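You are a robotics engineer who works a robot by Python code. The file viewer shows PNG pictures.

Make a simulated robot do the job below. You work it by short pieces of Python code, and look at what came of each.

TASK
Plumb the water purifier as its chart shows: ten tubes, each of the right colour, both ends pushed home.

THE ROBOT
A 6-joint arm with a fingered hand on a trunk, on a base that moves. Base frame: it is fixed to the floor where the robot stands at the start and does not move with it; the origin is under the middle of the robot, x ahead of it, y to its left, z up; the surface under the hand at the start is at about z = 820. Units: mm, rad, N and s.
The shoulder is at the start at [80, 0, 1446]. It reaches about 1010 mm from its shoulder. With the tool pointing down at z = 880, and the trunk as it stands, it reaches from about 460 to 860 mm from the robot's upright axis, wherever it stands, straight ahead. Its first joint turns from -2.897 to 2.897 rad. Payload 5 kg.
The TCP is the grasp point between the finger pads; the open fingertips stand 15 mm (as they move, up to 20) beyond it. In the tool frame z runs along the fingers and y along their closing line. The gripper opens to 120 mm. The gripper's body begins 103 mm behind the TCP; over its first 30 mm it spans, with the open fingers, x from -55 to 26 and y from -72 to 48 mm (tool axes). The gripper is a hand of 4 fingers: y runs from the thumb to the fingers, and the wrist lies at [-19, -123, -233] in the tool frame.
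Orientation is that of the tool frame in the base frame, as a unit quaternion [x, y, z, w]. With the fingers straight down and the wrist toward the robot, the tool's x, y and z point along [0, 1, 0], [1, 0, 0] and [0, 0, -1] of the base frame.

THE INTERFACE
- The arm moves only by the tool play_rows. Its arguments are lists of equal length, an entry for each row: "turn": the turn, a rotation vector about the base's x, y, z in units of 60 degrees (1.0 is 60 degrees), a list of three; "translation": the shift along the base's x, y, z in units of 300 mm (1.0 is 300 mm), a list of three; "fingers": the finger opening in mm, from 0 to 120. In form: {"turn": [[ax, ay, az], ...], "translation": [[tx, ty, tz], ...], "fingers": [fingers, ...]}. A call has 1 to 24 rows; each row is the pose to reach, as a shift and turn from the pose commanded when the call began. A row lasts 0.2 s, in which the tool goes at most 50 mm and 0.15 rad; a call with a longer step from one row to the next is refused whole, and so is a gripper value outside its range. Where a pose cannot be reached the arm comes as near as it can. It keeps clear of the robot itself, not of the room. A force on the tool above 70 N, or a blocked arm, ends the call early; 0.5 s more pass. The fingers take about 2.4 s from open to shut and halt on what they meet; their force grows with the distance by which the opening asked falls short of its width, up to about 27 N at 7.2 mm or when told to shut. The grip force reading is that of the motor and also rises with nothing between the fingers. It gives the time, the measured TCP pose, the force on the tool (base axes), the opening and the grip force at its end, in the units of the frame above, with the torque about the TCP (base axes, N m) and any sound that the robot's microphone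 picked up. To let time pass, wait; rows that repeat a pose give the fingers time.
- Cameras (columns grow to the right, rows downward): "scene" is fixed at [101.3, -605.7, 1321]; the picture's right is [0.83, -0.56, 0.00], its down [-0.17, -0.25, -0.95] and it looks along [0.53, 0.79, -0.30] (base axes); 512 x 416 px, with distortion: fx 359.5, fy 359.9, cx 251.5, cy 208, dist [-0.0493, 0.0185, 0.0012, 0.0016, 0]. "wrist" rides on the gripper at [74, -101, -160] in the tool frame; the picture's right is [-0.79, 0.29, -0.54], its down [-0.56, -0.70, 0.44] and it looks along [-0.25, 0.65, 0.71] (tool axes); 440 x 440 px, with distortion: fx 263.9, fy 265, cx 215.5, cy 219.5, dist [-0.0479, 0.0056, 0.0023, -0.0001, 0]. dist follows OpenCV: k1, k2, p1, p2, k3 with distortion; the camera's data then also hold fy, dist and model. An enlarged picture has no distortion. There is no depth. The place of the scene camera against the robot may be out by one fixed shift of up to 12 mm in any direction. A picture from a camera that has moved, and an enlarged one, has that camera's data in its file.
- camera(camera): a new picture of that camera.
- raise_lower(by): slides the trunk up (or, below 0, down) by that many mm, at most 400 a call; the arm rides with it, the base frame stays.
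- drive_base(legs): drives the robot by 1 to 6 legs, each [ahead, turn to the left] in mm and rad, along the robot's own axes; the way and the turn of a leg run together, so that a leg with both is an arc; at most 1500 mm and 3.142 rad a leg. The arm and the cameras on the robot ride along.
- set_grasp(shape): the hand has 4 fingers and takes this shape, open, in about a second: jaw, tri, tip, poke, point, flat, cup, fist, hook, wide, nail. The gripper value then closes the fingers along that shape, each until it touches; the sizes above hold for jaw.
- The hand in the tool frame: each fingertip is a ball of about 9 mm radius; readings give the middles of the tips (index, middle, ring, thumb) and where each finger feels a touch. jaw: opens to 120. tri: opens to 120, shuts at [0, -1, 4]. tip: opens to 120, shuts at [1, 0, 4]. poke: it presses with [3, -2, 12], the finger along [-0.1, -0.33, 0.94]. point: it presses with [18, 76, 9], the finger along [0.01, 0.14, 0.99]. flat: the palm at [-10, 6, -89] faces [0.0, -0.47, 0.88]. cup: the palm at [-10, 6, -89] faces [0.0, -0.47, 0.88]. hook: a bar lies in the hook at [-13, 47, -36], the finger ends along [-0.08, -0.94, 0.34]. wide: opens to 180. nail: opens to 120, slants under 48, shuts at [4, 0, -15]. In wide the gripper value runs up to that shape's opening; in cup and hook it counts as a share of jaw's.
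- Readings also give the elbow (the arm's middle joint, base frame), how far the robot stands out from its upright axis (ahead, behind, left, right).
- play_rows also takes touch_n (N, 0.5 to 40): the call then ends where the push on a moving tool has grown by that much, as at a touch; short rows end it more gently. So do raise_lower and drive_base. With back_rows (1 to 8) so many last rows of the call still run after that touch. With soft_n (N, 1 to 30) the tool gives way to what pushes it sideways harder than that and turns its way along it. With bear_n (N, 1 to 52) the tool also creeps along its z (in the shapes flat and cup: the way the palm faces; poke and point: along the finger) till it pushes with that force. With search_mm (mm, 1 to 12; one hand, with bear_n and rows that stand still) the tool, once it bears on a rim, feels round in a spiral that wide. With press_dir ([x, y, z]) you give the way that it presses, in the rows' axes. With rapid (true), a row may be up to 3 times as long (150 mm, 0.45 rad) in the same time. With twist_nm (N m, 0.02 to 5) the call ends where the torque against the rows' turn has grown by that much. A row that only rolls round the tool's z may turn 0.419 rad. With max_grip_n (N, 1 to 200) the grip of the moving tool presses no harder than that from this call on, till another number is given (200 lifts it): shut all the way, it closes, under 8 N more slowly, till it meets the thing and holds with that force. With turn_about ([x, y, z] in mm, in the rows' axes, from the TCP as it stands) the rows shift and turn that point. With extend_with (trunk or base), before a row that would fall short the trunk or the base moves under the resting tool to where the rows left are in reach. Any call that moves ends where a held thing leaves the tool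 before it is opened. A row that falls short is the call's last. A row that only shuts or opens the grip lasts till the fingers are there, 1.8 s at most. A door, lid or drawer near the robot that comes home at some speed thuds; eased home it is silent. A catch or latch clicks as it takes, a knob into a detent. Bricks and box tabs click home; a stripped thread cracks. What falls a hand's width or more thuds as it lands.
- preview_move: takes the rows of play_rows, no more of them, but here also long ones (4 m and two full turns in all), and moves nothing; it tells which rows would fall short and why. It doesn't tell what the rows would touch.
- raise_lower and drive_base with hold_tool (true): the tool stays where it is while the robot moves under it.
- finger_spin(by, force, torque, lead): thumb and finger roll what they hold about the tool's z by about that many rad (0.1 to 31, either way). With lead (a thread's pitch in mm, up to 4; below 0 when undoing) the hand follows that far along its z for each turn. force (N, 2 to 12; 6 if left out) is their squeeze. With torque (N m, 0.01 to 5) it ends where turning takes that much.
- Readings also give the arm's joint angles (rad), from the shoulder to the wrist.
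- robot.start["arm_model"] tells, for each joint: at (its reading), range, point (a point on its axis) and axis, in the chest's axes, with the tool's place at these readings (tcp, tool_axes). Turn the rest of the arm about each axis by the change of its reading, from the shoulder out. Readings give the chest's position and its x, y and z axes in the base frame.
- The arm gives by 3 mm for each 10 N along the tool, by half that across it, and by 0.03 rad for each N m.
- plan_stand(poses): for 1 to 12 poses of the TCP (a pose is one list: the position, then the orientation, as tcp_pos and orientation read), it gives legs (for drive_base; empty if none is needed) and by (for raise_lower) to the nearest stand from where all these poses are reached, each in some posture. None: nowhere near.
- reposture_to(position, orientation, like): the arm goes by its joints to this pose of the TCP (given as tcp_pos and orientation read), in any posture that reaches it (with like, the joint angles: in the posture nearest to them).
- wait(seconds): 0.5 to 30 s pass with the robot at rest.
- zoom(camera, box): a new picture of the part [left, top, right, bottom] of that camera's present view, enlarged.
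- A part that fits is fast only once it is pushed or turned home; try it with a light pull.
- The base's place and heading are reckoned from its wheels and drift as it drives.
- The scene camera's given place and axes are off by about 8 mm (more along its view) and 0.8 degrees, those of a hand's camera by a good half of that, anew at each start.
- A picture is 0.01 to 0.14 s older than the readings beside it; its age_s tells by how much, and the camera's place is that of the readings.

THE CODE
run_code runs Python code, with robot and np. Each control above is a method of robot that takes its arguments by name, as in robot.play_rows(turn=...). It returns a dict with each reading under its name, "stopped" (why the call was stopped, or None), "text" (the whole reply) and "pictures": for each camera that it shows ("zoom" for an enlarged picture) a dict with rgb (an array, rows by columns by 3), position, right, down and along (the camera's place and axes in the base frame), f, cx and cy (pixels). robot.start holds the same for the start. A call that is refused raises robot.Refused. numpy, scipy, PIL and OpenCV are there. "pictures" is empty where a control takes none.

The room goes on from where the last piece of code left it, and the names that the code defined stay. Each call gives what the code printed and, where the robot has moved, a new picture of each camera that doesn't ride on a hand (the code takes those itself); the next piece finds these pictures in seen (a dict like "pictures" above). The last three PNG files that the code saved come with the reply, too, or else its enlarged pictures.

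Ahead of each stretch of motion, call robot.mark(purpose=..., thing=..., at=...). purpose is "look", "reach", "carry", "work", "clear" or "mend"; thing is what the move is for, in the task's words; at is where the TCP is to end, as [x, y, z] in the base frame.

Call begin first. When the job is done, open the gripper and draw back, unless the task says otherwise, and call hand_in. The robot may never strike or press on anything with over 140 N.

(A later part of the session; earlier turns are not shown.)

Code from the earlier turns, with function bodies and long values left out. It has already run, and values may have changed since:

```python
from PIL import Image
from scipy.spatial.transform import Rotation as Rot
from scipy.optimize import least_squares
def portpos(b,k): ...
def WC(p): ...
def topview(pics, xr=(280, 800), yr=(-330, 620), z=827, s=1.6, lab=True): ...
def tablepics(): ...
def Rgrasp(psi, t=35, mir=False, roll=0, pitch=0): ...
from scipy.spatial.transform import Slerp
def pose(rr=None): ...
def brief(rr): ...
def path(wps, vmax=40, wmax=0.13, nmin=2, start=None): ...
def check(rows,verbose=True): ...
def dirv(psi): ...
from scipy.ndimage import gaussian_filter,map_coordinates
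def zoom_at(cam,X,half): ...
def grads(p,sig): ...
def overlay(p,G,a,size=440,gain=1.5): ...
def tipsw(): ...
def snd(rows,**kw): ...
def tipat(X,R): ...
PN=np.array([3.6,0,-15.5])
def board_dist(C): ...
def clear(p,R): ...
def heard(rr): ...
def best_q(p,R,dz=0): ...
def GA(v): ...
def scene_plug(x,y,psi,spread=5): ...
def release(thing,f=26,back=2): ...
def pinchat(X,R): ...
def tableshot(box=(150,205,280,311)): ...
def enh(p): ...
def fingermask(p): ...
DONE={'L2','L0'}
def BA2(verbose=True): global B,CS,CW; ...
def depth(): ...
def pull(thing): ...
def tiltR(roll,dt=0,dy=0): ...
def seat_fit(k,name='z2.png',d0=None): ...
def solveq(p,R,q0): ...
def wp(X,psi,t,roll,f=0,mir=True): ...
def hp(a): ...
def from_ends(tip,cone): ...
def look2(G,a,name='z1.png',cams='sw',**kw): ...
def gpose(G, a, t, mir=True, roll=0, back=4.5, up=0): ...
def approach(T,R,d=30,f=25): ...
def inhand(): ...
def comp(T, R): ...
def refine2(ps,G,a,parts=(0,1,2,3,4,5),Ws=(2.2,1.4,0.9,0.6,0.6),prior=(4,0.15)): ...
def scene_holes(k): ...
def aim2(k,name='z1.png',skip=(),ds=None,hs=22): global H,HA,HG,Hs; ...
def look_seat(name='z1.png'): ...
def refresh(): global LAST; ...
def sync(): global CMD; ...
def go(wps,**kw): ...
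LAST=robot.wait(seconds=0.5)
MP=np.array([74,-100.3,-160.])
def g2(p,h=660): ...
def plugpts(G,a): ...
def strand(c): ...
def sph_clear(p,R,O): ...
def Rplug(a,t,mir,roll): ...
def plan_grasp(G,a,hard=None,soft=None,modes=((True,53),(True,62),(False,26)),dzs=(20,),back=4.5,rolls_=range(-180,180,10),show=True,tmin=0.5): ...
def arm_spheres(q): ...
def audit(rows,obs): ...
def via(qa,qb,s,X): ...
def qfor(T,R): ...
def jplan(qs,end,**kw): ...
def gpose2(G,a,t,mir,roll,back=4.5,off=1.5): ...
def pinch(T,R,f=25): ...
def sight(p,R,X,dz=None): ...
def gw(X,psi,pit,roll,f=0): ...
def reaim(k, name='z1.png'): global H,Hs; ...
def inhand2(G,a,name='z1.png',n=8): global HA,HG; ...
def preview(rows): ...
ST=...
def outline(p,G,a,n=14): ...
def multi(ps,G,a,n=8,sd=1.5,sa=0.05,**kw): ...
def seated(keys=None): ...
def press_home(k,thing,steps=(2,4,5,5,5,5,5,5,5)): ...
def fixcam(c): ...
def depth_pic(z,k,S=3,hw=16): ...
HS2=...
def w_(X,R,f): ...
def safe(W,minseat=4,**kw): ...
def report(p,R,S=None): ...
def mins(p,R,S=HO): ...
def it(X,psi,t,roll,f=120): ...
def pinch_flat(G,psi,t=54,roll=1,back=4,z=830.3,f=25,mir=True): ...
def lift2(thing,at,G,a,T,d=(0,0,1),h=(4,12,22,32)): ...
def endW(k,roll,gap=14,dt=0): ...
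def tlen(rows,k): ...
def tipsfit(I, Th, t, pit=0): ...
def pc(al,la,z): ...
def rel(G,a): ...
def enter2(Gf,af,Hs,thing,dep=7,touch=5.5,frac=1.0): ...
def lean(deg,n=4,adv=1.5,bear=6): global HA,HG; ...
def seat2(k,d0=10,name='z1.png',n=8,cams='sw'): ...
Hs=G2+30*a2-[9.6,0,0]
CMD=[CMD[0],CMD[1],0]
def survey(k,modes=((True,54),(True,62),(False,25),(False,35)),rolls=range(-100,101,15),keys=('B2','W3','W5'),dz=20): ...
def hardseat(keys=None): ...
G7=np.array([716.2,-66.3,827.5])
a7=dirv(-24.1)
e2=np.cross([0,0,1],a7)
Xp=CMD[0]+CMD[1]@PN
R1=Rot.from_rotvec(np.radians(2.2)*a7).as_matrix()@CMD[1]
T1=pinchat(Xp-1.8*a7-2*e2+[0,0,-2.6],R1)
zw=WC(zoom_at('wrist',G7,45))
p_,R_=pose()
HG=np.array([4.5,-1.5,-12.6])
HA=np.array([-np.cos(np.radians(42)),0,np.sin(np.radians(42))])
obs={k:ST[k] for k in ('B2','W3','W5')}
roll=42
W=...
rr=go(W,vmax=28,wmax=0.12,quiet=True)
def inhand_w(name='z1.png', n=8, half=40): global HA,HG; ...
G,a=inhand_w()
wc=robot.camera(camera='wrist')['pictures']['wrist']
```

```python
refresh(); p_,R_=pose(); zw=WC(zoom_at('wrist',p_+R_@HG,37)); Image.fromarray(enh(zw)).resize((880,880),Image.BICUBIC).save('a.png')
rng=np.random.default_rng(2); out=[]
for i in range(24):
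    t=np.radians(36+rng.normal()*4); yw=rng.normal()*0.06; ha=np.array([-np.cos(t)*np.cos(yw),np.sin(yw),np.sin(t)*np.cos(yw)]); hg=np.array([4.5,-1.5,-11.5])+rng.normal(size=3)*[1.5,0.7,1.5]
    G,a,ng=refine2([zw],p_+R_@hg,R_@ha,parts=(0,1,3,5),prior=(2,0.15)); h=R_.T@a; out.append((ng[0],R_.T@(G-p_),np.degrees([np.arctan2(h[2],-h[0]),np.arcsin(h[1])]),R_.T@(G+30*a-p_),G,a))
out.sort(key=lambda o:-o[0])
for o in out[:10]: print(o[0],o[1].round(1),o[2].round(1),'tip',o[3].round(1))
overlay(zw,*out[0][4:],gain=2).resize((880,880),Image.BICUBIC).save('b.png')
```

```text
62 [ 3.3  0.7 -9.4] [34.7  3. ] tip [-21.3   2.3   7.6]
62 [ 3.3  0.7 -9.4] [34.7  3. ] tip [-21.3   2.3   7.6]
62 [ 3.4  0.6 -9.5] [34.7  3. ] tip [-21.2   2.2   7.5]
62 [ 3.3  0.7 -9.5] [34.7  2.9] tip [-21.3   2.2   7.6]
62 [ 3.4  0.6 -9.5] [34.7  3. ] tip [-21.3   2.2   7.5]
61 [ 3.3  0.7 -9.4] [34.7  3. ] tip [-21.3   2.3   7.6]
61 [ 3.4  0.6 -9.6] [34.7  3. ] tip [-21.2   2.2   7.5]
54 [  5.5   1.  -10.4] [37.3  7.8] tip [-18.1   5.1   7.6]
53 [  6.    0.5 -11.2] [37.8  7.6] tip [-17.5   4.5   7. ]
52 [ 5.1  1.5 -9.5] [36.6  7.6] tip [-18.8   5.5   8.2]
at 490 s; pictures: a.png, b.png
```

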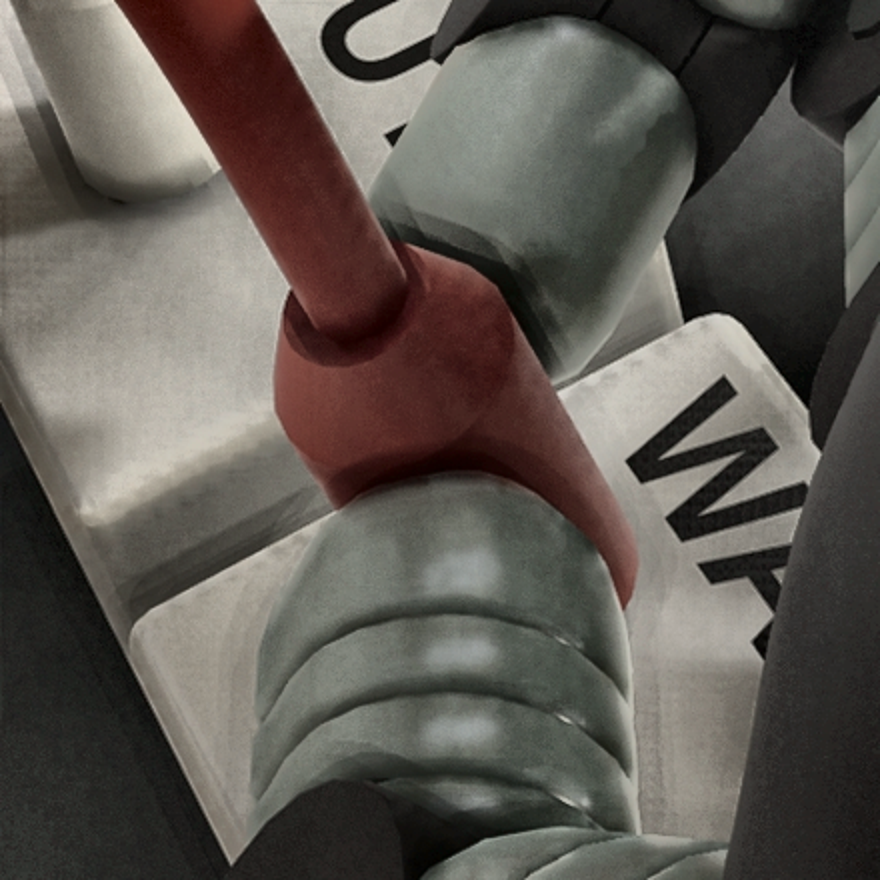

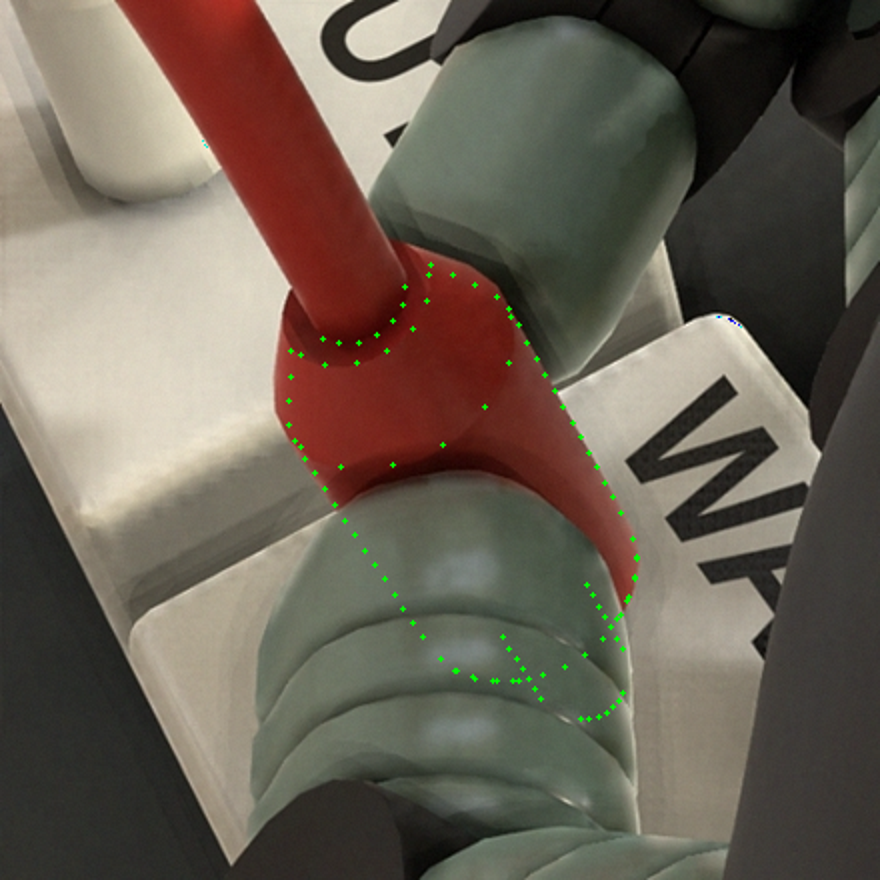

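```python
def rayfix(hg,y0):
    c=np.array(MP); return c+(hg-c)*(y0-c[1])/(hg[1]-c[1])
HG=rayfix(out[0][1],-1.4); HA=R_.T@out[0][5]; inhand()
Gf,af=reaim('L4')
for frac in (1,0.6):
  for dep in (5,7,14.5):
    Q=Rot.from_rotvec(np.cross(af,[1,0,0])*frac).as_matrix(); R1=Q@pose()[1]; T=tipat(portpos(B,'L4')+[dep,0,0],R1); C=T+HS2[:,:3]@R1.T; b=board_dist(C)-HS2[:,3]
    print(frac,dep,np.round(clear(T,R1),1),[(int(i),round(b[i],1)) for i in np.argsort(b)[:4]],sph_clear(T,R1,hardseat()))
```

```text
in hand [  4.8   -1.4  -12.58] t 34.7 yaw 3.0
holes [('U1', 0.99, [-0.0, -0.1]), ('L5', 1.44, [0.0, 0.0])] fix [-0.23 -0.53  0.51] [-0.06 -0.1   0.08] sd [1.28 0.27 0.28]
TIP-HOLE [-12.08  -0.97   4.19] axis deg [-2.58  7.68]
1 5 [ 54.7  -1.6 471.5] [(23, np.float64(-2.9)), (10, np.float64(-1.6)), (11, np.float64(0.3)), (21, np.float64(3.7))] (np.float64(11.927535815397938), 22)
1 7 [ 54.7  -3.6 471.5] [(23, np.float64(-3.6)), (10, np.float64(-3.6)), (11, np.float64(-1.7)), (21, np.float64(2.0))] (np.float64(11.913470400349873), 22)
1 14.5 [ 54.7 -11.1 471.5] [(10, np.float64(-11.1)), (11, np.float64(-9.2)), (23, np.float64(-6.0)), (21, np.float64(-3.5))] (np.float64(9.618935537066953), 27)
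0.6 5 [ 52.9   0.8 470.6] [(23, np.float64(-1.8)), (10, np.float64(0.8)), (11, np.float64(3.3)), (21, np.float64(7.7))] (np.float64(13.003020374703254), 22)
0.6 7 [ 52.9  -1.2 470.6] [(23, np.float64(-3.1)), (10, np.float64(-1.2)), (11, np.float64(1.3)), (21, np.float64(5.9))] (np.float64(12.697096561913476), 22)
0.6 14.5 [ 52.9  -8.7 470.6] [(10, np.float64(-8.7)), (11, np.float64(-6.2)), (23, np.float64(-4.4)), (21, np.float64(-0.3))] (np.float64(11.26790325899212), 12)
at 490 s; pictures: z1.png
```

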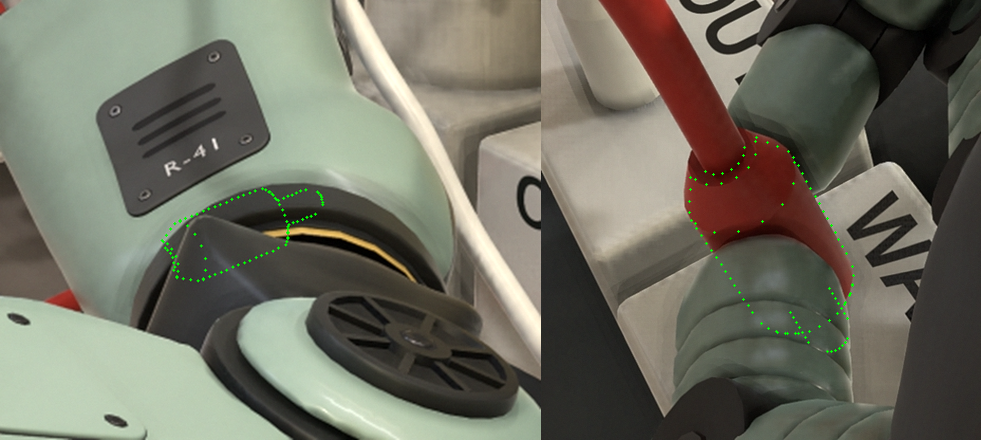

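```python
rr=enter2(Gf,af,Hs,'second red tube: plug into WASTE',dep=5,touch=4.5,frac=0.5)
zw=WC(zoom_at('wrist',Hs-[16,0,0],45)); p_,R_=pose(); overlay(zw,p_+R_@HG,R_@HA,gain=2).resize((660,660),Image.BICUBIC).save('z1.png')
```

```text
clearance at entry [ 51.9   1.1 469.8] home [ 51.9  -8.4 469.8] seated (np.float64(8.650730265414754), 27)
t 492.0 {'stopped': None, 'tcp_pos': [736.1, 189.2, 902.7], 'wrist_force': [-1.8, -1.2, -1.2], 'ft_torque': [0.15, -0.25, -0.09], 'finger_gap': 4.9, 'grasp_force': 27.3} tips [5.5, 11.0, -13.2] [0.9, -16.0, -17.2]
   touch: [[3.5, 4.5, -10.2], -, -, [0.9, -9.1, -12.9]] | joints allow a turn about the tool's z of: [1.222, -1.222]
depth by hand 3.6 tip-hole [ 3.59  0.15 -0.47]
at 492 s; pictures: scene, z1.png
```

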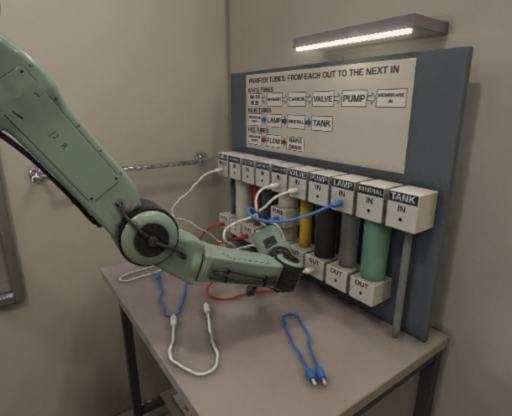

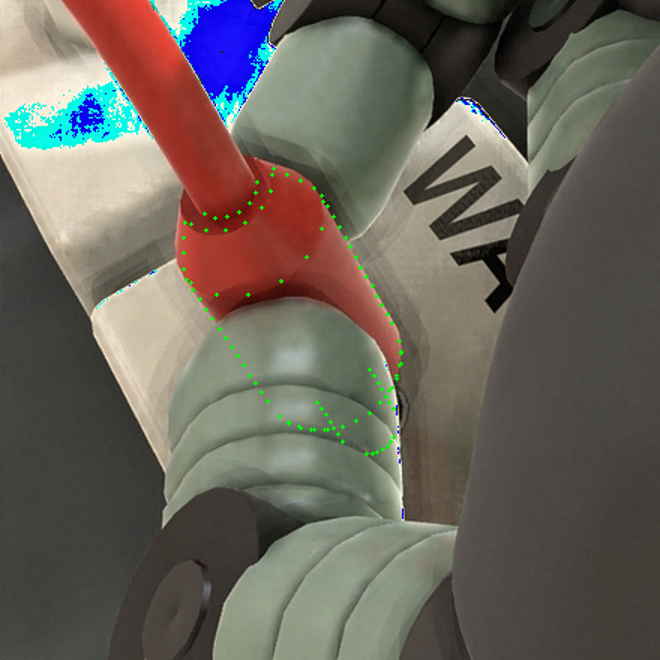

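```python
def lean2(t,roll,dep,n=5):
    # bring the pinch onto the hole's axis at depth dep and the hand to tilt t; the hole turns the plug in the pinch
    p_,R_=pose(); pv=HG+2*HA; P0=p_+R_@pv; P1=Hs+[dep-28,0,0]; mir=HA[0]<0
    yaw=np.arcsin(HA[1]); sg=np.sign(HA[0]); tt=np.radians(t); HA2=np.array([sg*np.cos(tt)*np.cos(yaw),np.sin(yaw),np.sin(tt)*np.cos(yaw)])
    R1=Rgrasp(0,t,mir,roll); R1=Rot.from_rotvec(np.cross(R1@HA2,[1,0,0])).as_matrix()@R1
    sl=Slerp([0,1],Rot.from_matrix([R_,R1])); rows=[]
    for u in np.linspace(0,1,n+1)[1:]:
        R=sl(u).as_matrix(); T=P0+(P1-P0)*u-R@pv; Tc,Rc=comp(T,R); rows.append((Tc,Rc,0))
    Th=P1+[14.3-dep,0,0]-R1@pv; print('shift',P1-P0,'home clearance',np.round(clear(Th,R1),1),sph_clear(Th,R1,hardseat())); check(rows)
    return rows,pv-2*HA2,HA2
rows,HG2,HA2=lean2(52,42,7.5)
rr=snd(rows,touch_n=9); HG,HA=HG2,HA2; refresh(); print('depth %.1f'%depth())
G,a=inhand_w(); HG=rayfix(HG,np.mean([LAST['touch'][0][1],LAST['touch'][3][1]])+0.2); p_,R_=pose(); print('tip-hole',p_+R_@(HG+30*HA)-Hs,'axis',np.degrees((R_@HA)[1:])); inhand()
```

```text
shift [ 3.84 -0.86  2.39] home clearance [ 36.6   3.2 464.3] (np.float64(13.383618812227475), 22)
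rows 5 ik True joint margin 0.38 max dq 0.05 q [ 0.01  0.36  0.86  1.87 -0.92 -2.62] clear table/board/wall [ 37.   3. 465.]
t 493.4 {'stopped': None, 'tcp_pos': [739.1, 189.3, 903.8], 'wrist_force': [-4.8, 4.6, -5.6], 'ft_torque': [0.11, -0.09, 0.11], 'finger_gap': 4.8, 'grasp_force': 26.7} tips [5.5, 11.0, -13.2] [0.9, -16.0, -17.2]
   touch: [[2.7, 5.3, -9.3], -, -, [1.7, -9.5, -11.7]] | joints allow a turn about the tool's z of: [0.873, -1.571]
depth 4.8
    60 [  3.7  -2.  -12.4] [36.4 -5.3]
    59 [  3.7  -2.  -12.4] [36.4 -5.3]
    48 [  4.8  -1.8 -13.1] [39.5 -0.1]
    47 [  0.9  -2.2 -10.2] [ 32.3 -12.3]
tip-hole [ 4.47 -6.71 -0.01] axis [-16.02   5.53]
in hand [  3.66  -1.9  -12.29] t 36.4 yaw -5.3
at 493 s; pictures: scene, z1.png
```

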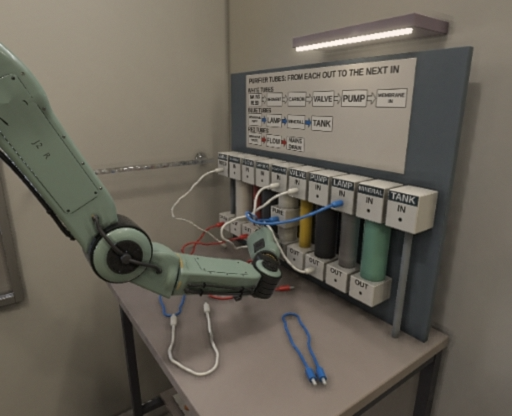

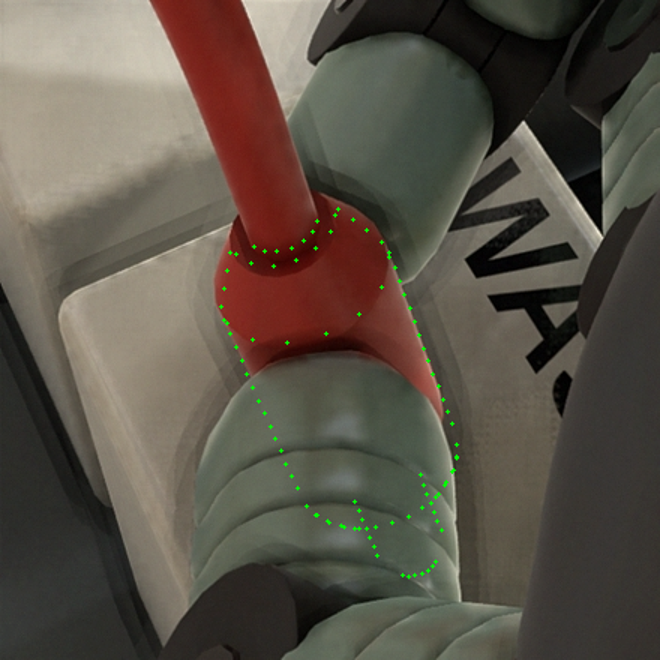

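```python
G2,a2=seat_fit('L4',d0=4.5); p_,R_=pose(); h=R_.T@a2; print('t',np.degrees(np.arctan2(h[2],-h[0])),'yaw',np.degrees(np.arcsin(h[1])))
print('pinch off axis',p_+R_@PN-Hs, [ (p_+R_@np.array(t)-Hs).round(1) for t in LAST['touch'] if t is not None])
```

```text
60 111 G-hole [-25.37   3.22  -2.83] axis deg [-6.68  7.51] in hand [  5.19  -0.76 -12.67]
49 133 G-hole [-19.98   4.4   -1.76] axis deg [-0.29  8.6 ] in hand [ 1.87  1.12 -8.53]
32 117 G-hole [-28.09   2.31  -0.63] axis deg [-6.03 -2.6 ] in hand [  5.15  -0.14 -16.23]
26 119 G-hole [-21.45   1.88   0.69] axis deg [-6.08 -1.02] in hand [  0.04   0.78 -11.86]
t 41.30792691751954 yaw 3.1138447289353945
pinch off axis [-26.55   1.85  -0.02] [array([-20.9,   7.7,   0.9]), array([-22.9,  -4.8,  -7.1])]
at 493 s; pictures: z2.png
```

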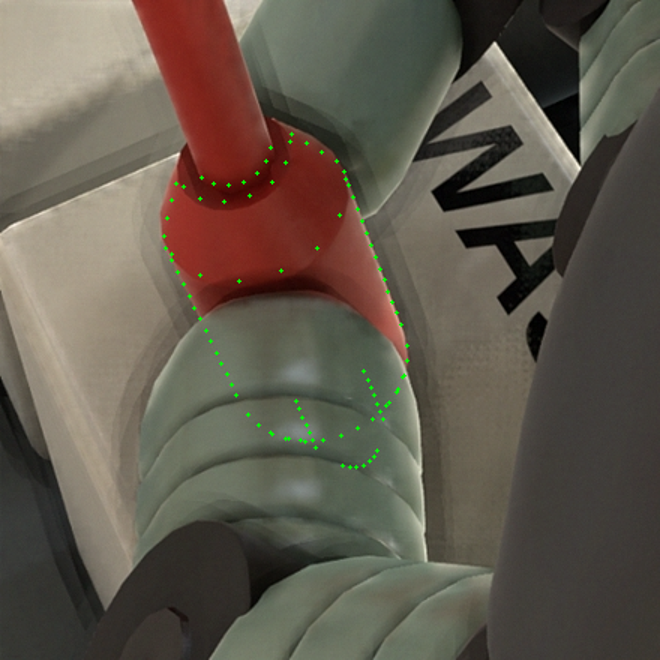

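```python
HG=R_.T@(G2-p_); HA=R_.T@a2; p0,R0_=CMD[0].copy(),CMD[1].copy()
rr=snd([(p0+np.array(d),R0_,0) for d in ((0,-0.5,0.4),(0.5,-1.6,1.4),(1.5,-2.6,2.2),(2.5,-2.8,2.4),(3,-2.8,2.4))],max_grip_n=9); refresh()
G2,a2=seat_fit('L4',d0=7); p_,R_=pose(); h=R_.T@a2; print('t',np.degrees(np.arctan2(h[2],-h[0])),'yaw',np.degrees(np.arcsin(h[1])))
```

```text
t 494.8 {'stopped': None, 'tcp_pos': [742.4, 185.2, 907.7], 'wrist_force': [-3.5, 4.4, -1.0], 'ft_torque': [0.06, -0.17, 0.07], 'finger_gap': 5.3, 'grasp_force': 9.3} tips [5.6, 12.5, -12.8] [1.8, -16.4, -17.1]
   touch: [[2.1, 4.9, -7.8], -, -, [4.3, -9.0, -14.5]] | joints allow a turn about the tool's z of: [0.873, -1.571]
46 83 G-hole [-23.79   1.29   0.41] axis deg [0.36 1.27] in hand [  6.78  -1.35 -12.9 ]
35 83 G-hole [-24.4    1.81   0.59] axis deg [-3.75 -0.37] in hand [  7.34  -0.87 -13.25]
29 90 G-hole [-36.37 -10.43  -2.78] axis deg [6.63 1.37] in hand [  9.99 -12.83 -25.69]
24 109 G-hole [-17.79   5.54  -2.15] axis deg [-12.53   5.13] in hand [ 6.85  0.42 -5.31]
t 51.13670079532002 yaw 3.860085688585079
at 495 s; pictures: scene, z2.png
```

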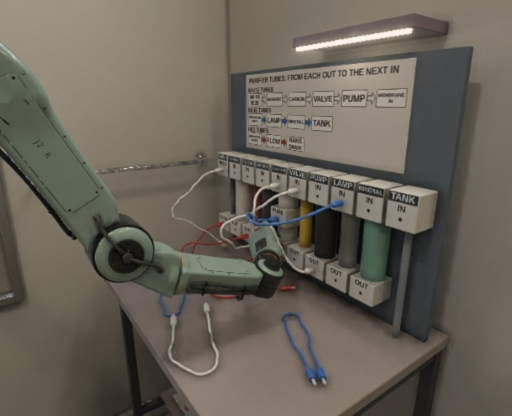

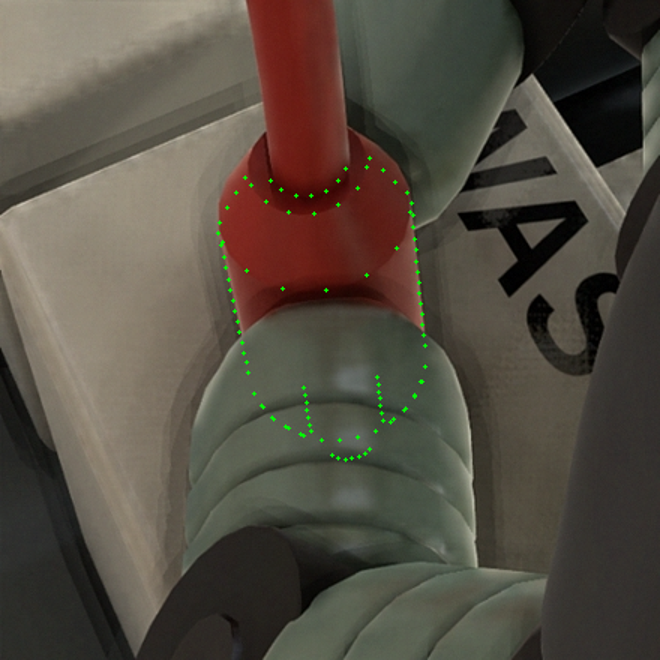

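```python
HG=R_.T@(G2-p_); HA=R_.T@a2; p0,R0_=CMD[0].copy(),CMD[1].copy()
rr=snd([(p0+[0,1.2,-0.6],R0_,0)]*2,max_grip_n=200)
rr=snd([(CMD[0]+[dx,0,0],CMD[1],0) for dx in (2,4,6,7,7,7,7)],bear_n=13,press_dir=[1,0,0]); refresh(); print('depth %.1f'%depth(),heard(rr))
G2,a2=seat_fit('L4',d0=9); p_,R_=pose(); h=R_.T@a2; print('t',np.degrees(np.arctan2(h[2],-h[0])),'yaw',np.degrees(np.arcsin(h[1])))
```

```text
t 495.7 {'stopped': None, 'tcp_pos': [742.5, 185.5, 907.5], 'wrist_force': [-2.9, 2.3, -1.0], 'ft_torque': [0.16, -0.19, 0.08], 'finger_gap': 4.0, 'grasp_force': 26.8} tips [5.6, 12.5, -12.8] [1.8, -16.4, -17.1]
   touch: [[1.6, 5.7, -6.4], -, -, [1.3, -8.2, -11.7]] | joints allow a turn about the tool's z of: [0.873, -1.571]
t 497.5 {'stopped': None, 'tcp_pos': [745.1, 185.7, 907.9], 'wrist_force': [-13.2, 2.8, -0.5], 'ft_torque': [0.05, -0.25, 0.05], 'finger_gap': 4.8, 'grasp_force': 27.0} tips [5.6, 12.5, -12.8] [1.8, -16.4, -17.1]
   mean force: [-12.71, 2.11, -0.43] | touch: [[1.9, 5.6, -7.0], -, -, [1.4, -9.8, -10.7]] | joints allow a turn about the tool's z of: [0.873, -1.571]
depth 10.7 False
44 80 G-hole [-18.52   2.51   0.52] axis deg [-1.44  0.12] in hand [  6.45  -0.66 -12.22]
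35 84 G-hole [-36.21  -9.79  -2.88] axis deg [13.85  4.14] in hand [ 12.62 -12.92 -29.18]
32 128 G-hole [-13.31   8.23  -1.16] axis deg [-7.77  5.14] in hand [ 7.3   2.74 -5.12]
31 95 G-hole [-23.62   2.07   0.37] axis deg [-4.63 -0.65] in hand [  9.44  -1.32 -16.33]
t 50.782439094271226 yaw 1.6408924240564684
at 498 s; pictures: scene, z2.png
```

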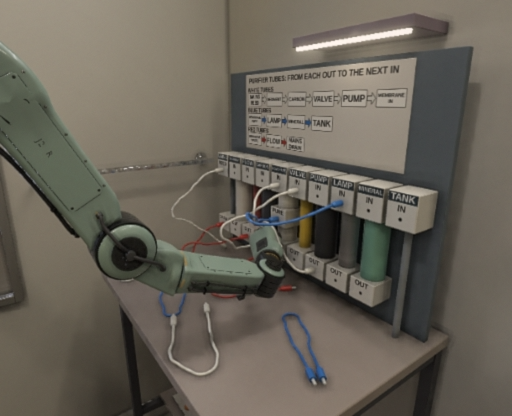

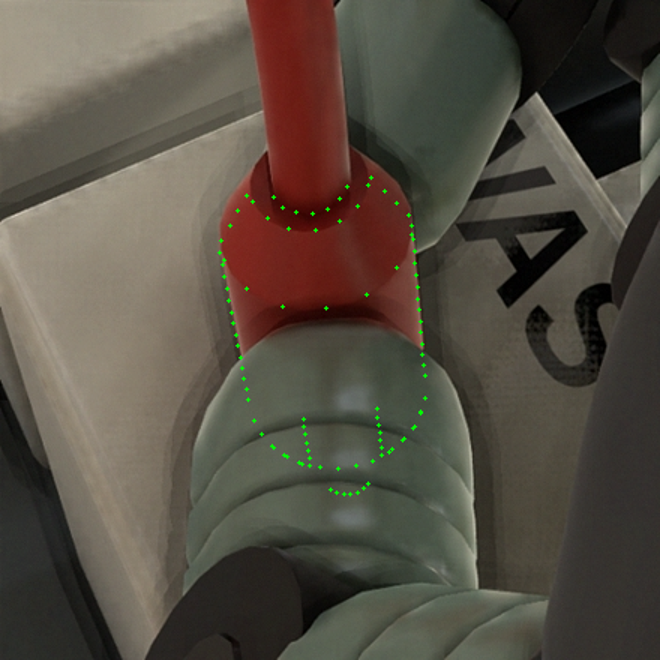

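```python
rr=snd([(CMD[0]+[dx,1.2,0.3],CMD[1],0) for dx in (0.5,1,1.5,1.5,1.5,1.5,1.5,1.5)],bear_n=16,press_dir=[1,0,0]); refresh(); print('depth %.1f'%depth(),heard(rr))
G2,a2=seat_fit('L4',d0=12); p_,R_=pose(); h=R_.T@a2; print('t',np.degrees(np.arctan2(h[2],-h[0])),'yaw',np.degrees(np.arcsin(h[1])))
```

```text
t 499.3 {'stopped': None, 'tcp_pos': [748.5, 185.7, 908.9], 'wrist_force': [-15.0, -0.8, -0.6], 'ft_torque': [0.05, -0.26, 0.01], 'finger_gap': 4.8, 'grasp_force': 26.9} tips [5.6, 12.5, -12.8] [3.6, -16.3, -16.5]
   mean force: [-12.99, -0.2, -1.37] | touch: [[2.3, 6.2, -7.1], -, -, [0.8, -8.8, -10.0]] | joints allow a turn about the tool's z of: [0.873, -1.571] | heard: snap
depth 15.0 True
46 77 G-hole [-11.19   3.24   1.69] axis deg [-6.12 -1.93] in hand [ 4.85  0.09 -9.63]
46 113 G-hole [-18.61   2.79   0.25] axis deg [-5.05 -1.29] in hand [  9.99  -1.57 -14.93]
35 88 G-hole [-38.48  -9.82  -1.76] axis deg [4.77 0.16] in hand [ 16.51 -13.31 -34.37]
25 97 G-hole [-7.49  5.08  0.25] axis deg [-6.67  2.57] in hand [ 4.38  0.69 -5.32]
t 49.23755436721284 yaw -3.018183140627494
at 499 s; pictures: scene, z2.png
```

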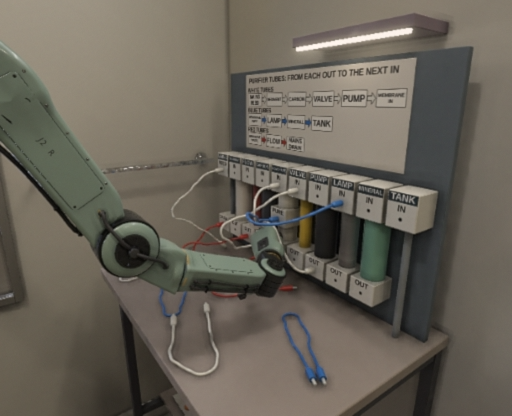

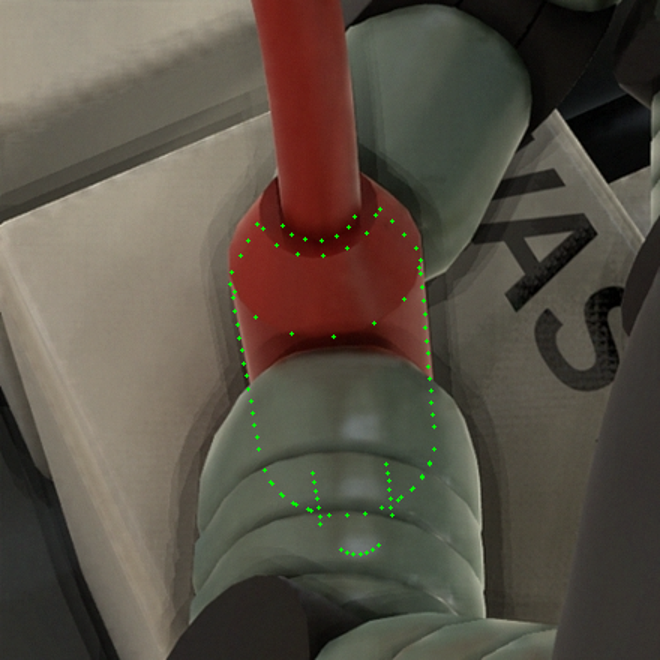

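```python
pull('second red tube: plug in WASTE'); DONE.add('L4')
release('second red tube: plug in WASTE'); p_,R_=pose()
wc=robot.camera(camera='wrist')['pictures']['wrist']; Image.fromarray(enh(wc)).resize((880,880),Image.BICUBIC).save('b.png'); Image.fromarray(tableshot((170,200,370,362))).save('c.png')
topview(tablepics(),xr=(320,800),yr=(-260,400),s=2).save('a.png'); print(LAST['wrist_force'])
```

```text
pull 3.0 N, hand moved -2.5
[-0.2, 0.4, -1.3]
at 501 s; pictures: scene, b.png, c.png, a.png
```

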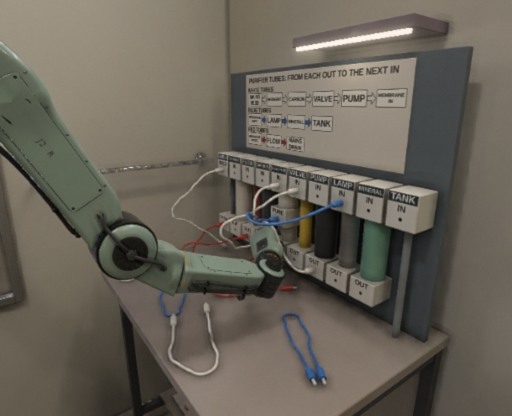

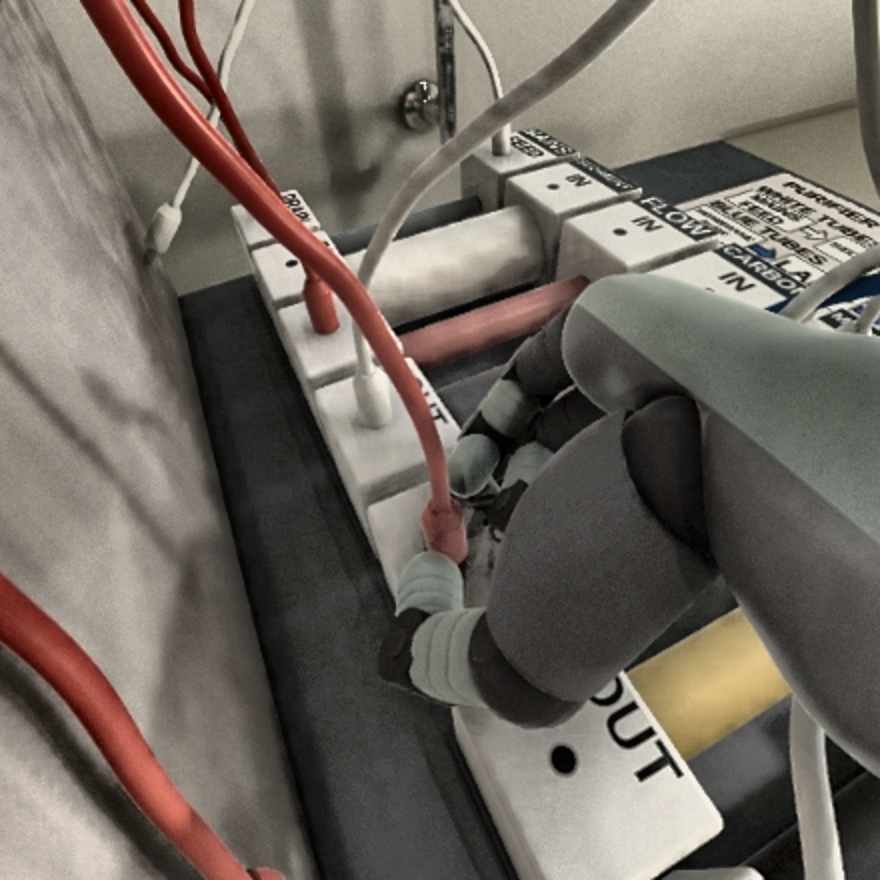

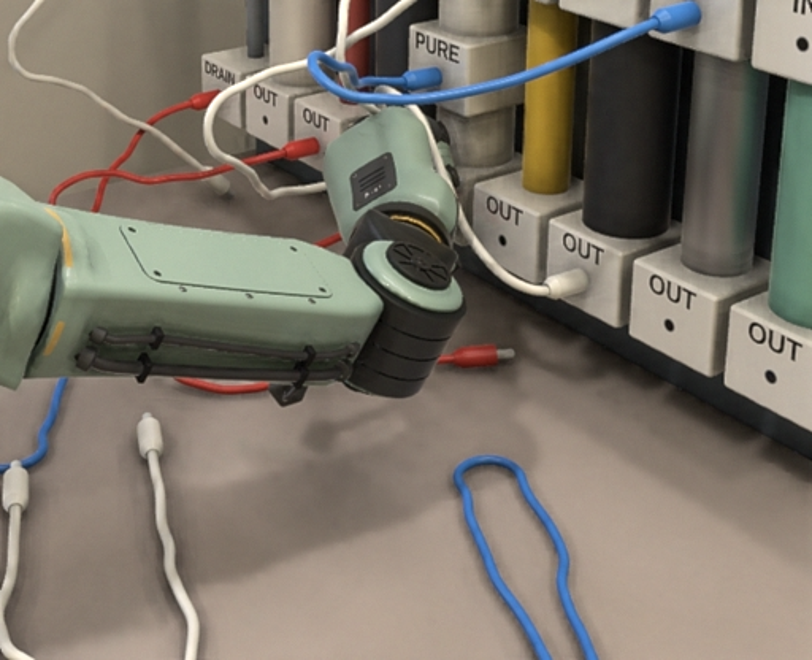

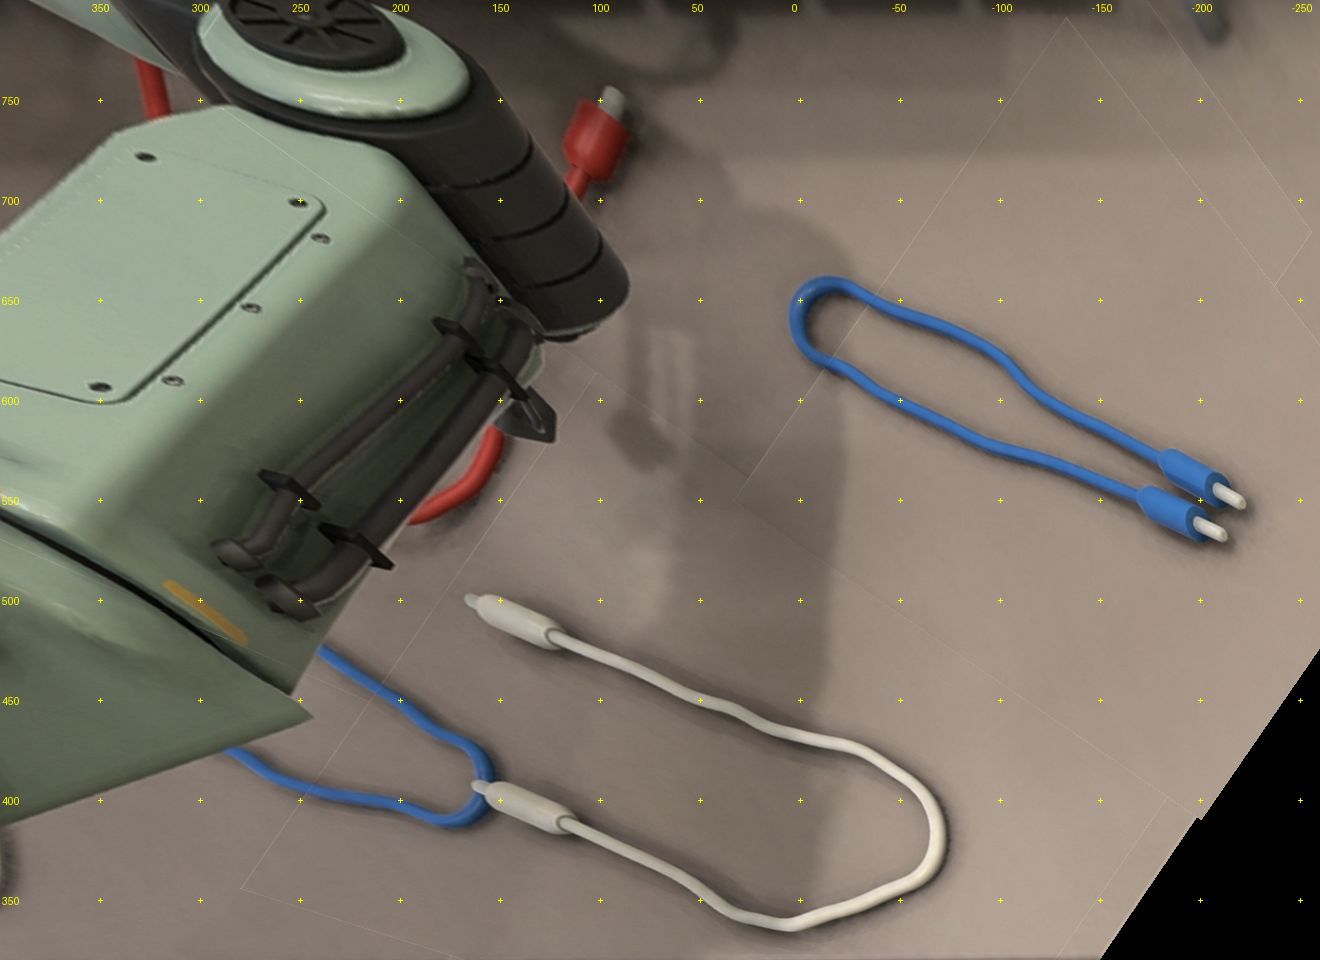

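```python
v,sc_,zp=scene_plug(727,103,-20,spread=4); G7,a7=GA(v); overlay(zp,G7,a7).save('z1.png')
ST['R2u']=strand(np.array([(722,182,909),(690,184,905),(650,195,893),(600,210,872),(560,215,850)]))
S=hardseat()
for t in (47,50,54):
  for dpsi in (0,-8):
    for roll in (0,):
        R=Rgrasp(v[2]+dpsi,t,True,roll); T=pinchat(np.r_[(G7-1.0*a7)[:2],829.7],R); C=T+HS2[:,:3]@R.T; b=board_dist(C)-HS2[:,3]
        print(t,dpsi,np.round(clear(T,R),1),[(int(i),round(float(b[i]),1)) for i in np.argsort(b)[:3]],'seat %.0f(%d)'%sph_clear(T,R,S),[(k,*np.round(sph_clear(T,R,ST[k])).astype(int).tolist()) for k in ('W5','B2','W3','R2u')],best_q(T,R,20))
```

```text
scene plug [725.91 102.11 -22.5   -0.13] score 0.90
47 0 [  1.2  -0.3 507.3] [(11, -0.3), (23, 3.5), (21, 4.5)] seat 15(12) [('W5', -3, 13), ('B2', -22, 17), ('W3', 68, 4), ('R2u', 7, 27)] ([-0.09, 0.24, 1.19, 0.54, -0.53, -1.71], 1.16)
47 -8 [  1.2  -1.  502.3] [(11, -1.0), (21, -0.0), (23, 2.6)] seat 8(27) [('W5', 1, 13), ('B2', -19, 17), ('W3', 57, 16), ('R2u', 4, 27)] ([-0.15, 0.23, 1.2, 0.22, -0.46, -1.32], 1.17)
50 0 [  1.1   0.3 506.3] [(11, 0.3), (23, 4.5), (21, 7.3)] seat 15(12) [('W5', -1, 13), ('B2', -12, 17), ('W3', 68, 4), ('R2u', 7, 27)] ([-0.1, 0.23, 1.19, 0.56, -0.47, -1.76], 1.16)
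50 -8 [  1.1  -1.2 501. ] [(11, -1.2), (21, 2.6), (23, 3.4)] seat 10(27) [('W5', 3, 13), ('B2', -9, 17), ('W3', 55, 16), ('R2u', 3, 27)] ([-0.16, 0.22, 1.2, 0.18, -0.4, -1.32], 1.16)
54 0 [  0.8   1.7 505.1] [(11, 1.7), (23, 6.3), (21, 11.1)] seat 15(12) [('W5', 3, 13), ('B2', 1, 17), ('W3', 69, 4), ('R2u', 7, 27)] ([-0.11, 0.21, 1.18, 0.6, -0.38, -1.84], 1.15)
54 -8 [  0.8  -0.7 499.4] [(11, -0.7), (23, 4.9), (21, 6.1)] seat 10(12) [('W5', 8, 13), ('B2', 6, 17), ('W3', 53, 16), ('R2u', 2, 27)] ([-0.18, 0.21, 1.18, 0.11, -0.31, -1.29], 1.15)
at 501 s; pictures: z1.png
```

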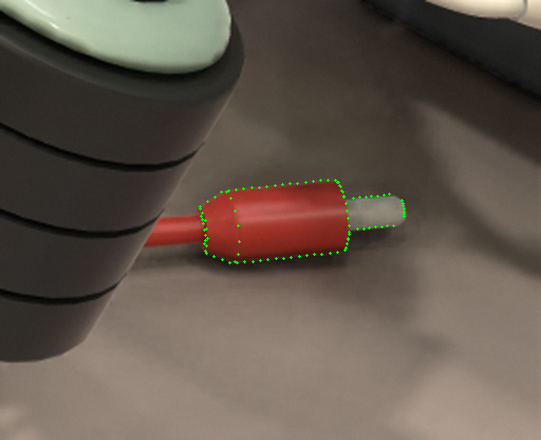

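```python
p_,R_=pose(); X0=p_+R_@PN; print(X0)
R=Rgrasp(-22.5,53,True,1); T=pinchat(np.r_[(G7-1.0*a7)[:2],829.6],R)
W=[(p_+[-10,-7,7],R_,26),(p_+[-36,-20,10],R_,26),wp((672,140,895),-6,53,30,26),wp((675,118,860),-17,53,8,26),(T-26*a7+[0,0,12],R,26)]
obs={k:ST[k] for k in ('B2','W3','W5','R2u')}; obs['seat']=hardseat()
rows=path(W,vmax=24,wmax=0.12); check(rows); audit(rows,obs)
for i,(p,R1,f) in enumerate(rows): print(i,(p+R1@PN).round(0),[(k,*np.round(sph_clear(p,R1,o)).astype(int).tolist()) for k,o in obs.items()])
```

```text
[733.09 182.31 910.82]
rows 11 ik True joint margin 0.41 max dq 0.24 q [-0.14  0.14  1.3   0.52 -0.43 -1.72] clear table/board/wall [ 12.   9. 468.]
audit (mm,row,part) {'B2': (-8, 1, 27), 'W3': (15, 3, 4), 'W5': (-18, 3, 4), 'R2u': (-3, 7, 3), 'seat': (6, 0, 1)} forearm low 917
0 [727. 178. 916.] [('B2', -2, 27), ('W3', 37, 27), ('W5', -10, 14), ('R2u', 10, 1), ('seat', 6, 1)]
1 [712. 170. 920.] [('B2', -8, 27), ('W3', 29, 27), ('W5', -15, 29), ('R2u', 13, 0), ('seat', 12, 0)]
2 [693. 160. 920.] [('B2', -7, 27), ('W3', 26, 4), ('W5', -14, 4), ('R2u', 16, 0), ('seat', 23, 0)]
3 [677. 147. 906.] [('B2', -5, 12), ('W3', 15, 4), ('W5', -18, 4), ('R2u', 11, 0), ('seat', 33, 0)]
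4 [672. 138. 892.] [('B2', 8, 12), ('W3', 18, 4), ('W5', -18, 27), ('R2u', 10, 2), ('seat', 40, 0)]
5 [672. 131. 883.] [('B2', 16, 12), ('W3', 21, 4), ('W5', -15, 27), ('R2u', 9, 2), ('seat', 41, 2)]
6 [673. 125. 875.] [('B2', 17, 15), ('W3', 23, 4), ('W5', -5, 27), ('R2u', 2, 3), ('seat', 41, 9)]
7 [674. 121. 866.] [('B2', 17, 15), ('W3', 27, 4), ('W5', 2, 28), ('R2u', -3, 3), ('seat', 37, 11)]
8 [679. 116. 855.] [('B2', 19, 16), ('W3', 33, 4), ('W5', 6, 28), ('R2u', 2, 26), ('seat', 33, 11)]
9 [693. 114. 846.] [('B2', 10, 16), ('W3', 41, 4), ('W5', 6, 13), ('R2u', 0, 4), ('seat', 28, 21)]
10 [701. 112. 842.] [('B2', 7, 16), ('W3', 46, 4), ('W5', 2, 13), ('R2u', -2, 4), ('seat', 24, 21)]
at 501 s; pictures: none, as the robot has not moved
```

```python
robot.mark(purpose='reach',thing='second red tube: free plug',at=T.tolist())
rr=go(W,vmax=24,wmax=0.12,quiet=True); brief(rr)
zw=WC(zoom_at('wrist',G7,45)); G,a=multi([zw],G7,a7,n=6,sd=1,prior=(2,0.08)); rel(G,a)
wc=robot.camera(camera='wrist')['pictures']['wrist']; Image.fromarray(enh(wc)).resize((880,880),Image.BICUBIC).save('b.png'); Image.fromarray(tableshot((170,200,370,362))).save('c.png')
```

```text
settled by [ 1.01  1.51 -0.32]
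t 503.6 {'stopped': None, 'tcp_pos': [713.8, 106.2, 836.7], 'wrist_force': [-0.6, -0.3, 0.5], 'ft_torque': [0.0, -0.01, 0.04], 'finger_gap': 26.5, 'grasp_force': 0.1} tips [4.3, 21.9, -15.2] [2.5, -23.5, -16.3]
   joints allow a turn about the tool's z of: [1.92, -2.618]
    [42] [795.53 108.89 814.21] [-40.    5.2] tip z 816.9
    [37] [727.84 103.04 829.13] [-19.7  -4.9] tip z 826.6
    [36] [742.83 104.32 824.35] [-27.8  -0. ] tip z 824.3
tips along/side/up [[-78.7, -36.4, 35.6], [-64.8, -79.7, 35.7]]
at 504 s; pictures: scene, z1.png, b.png, c.png
```

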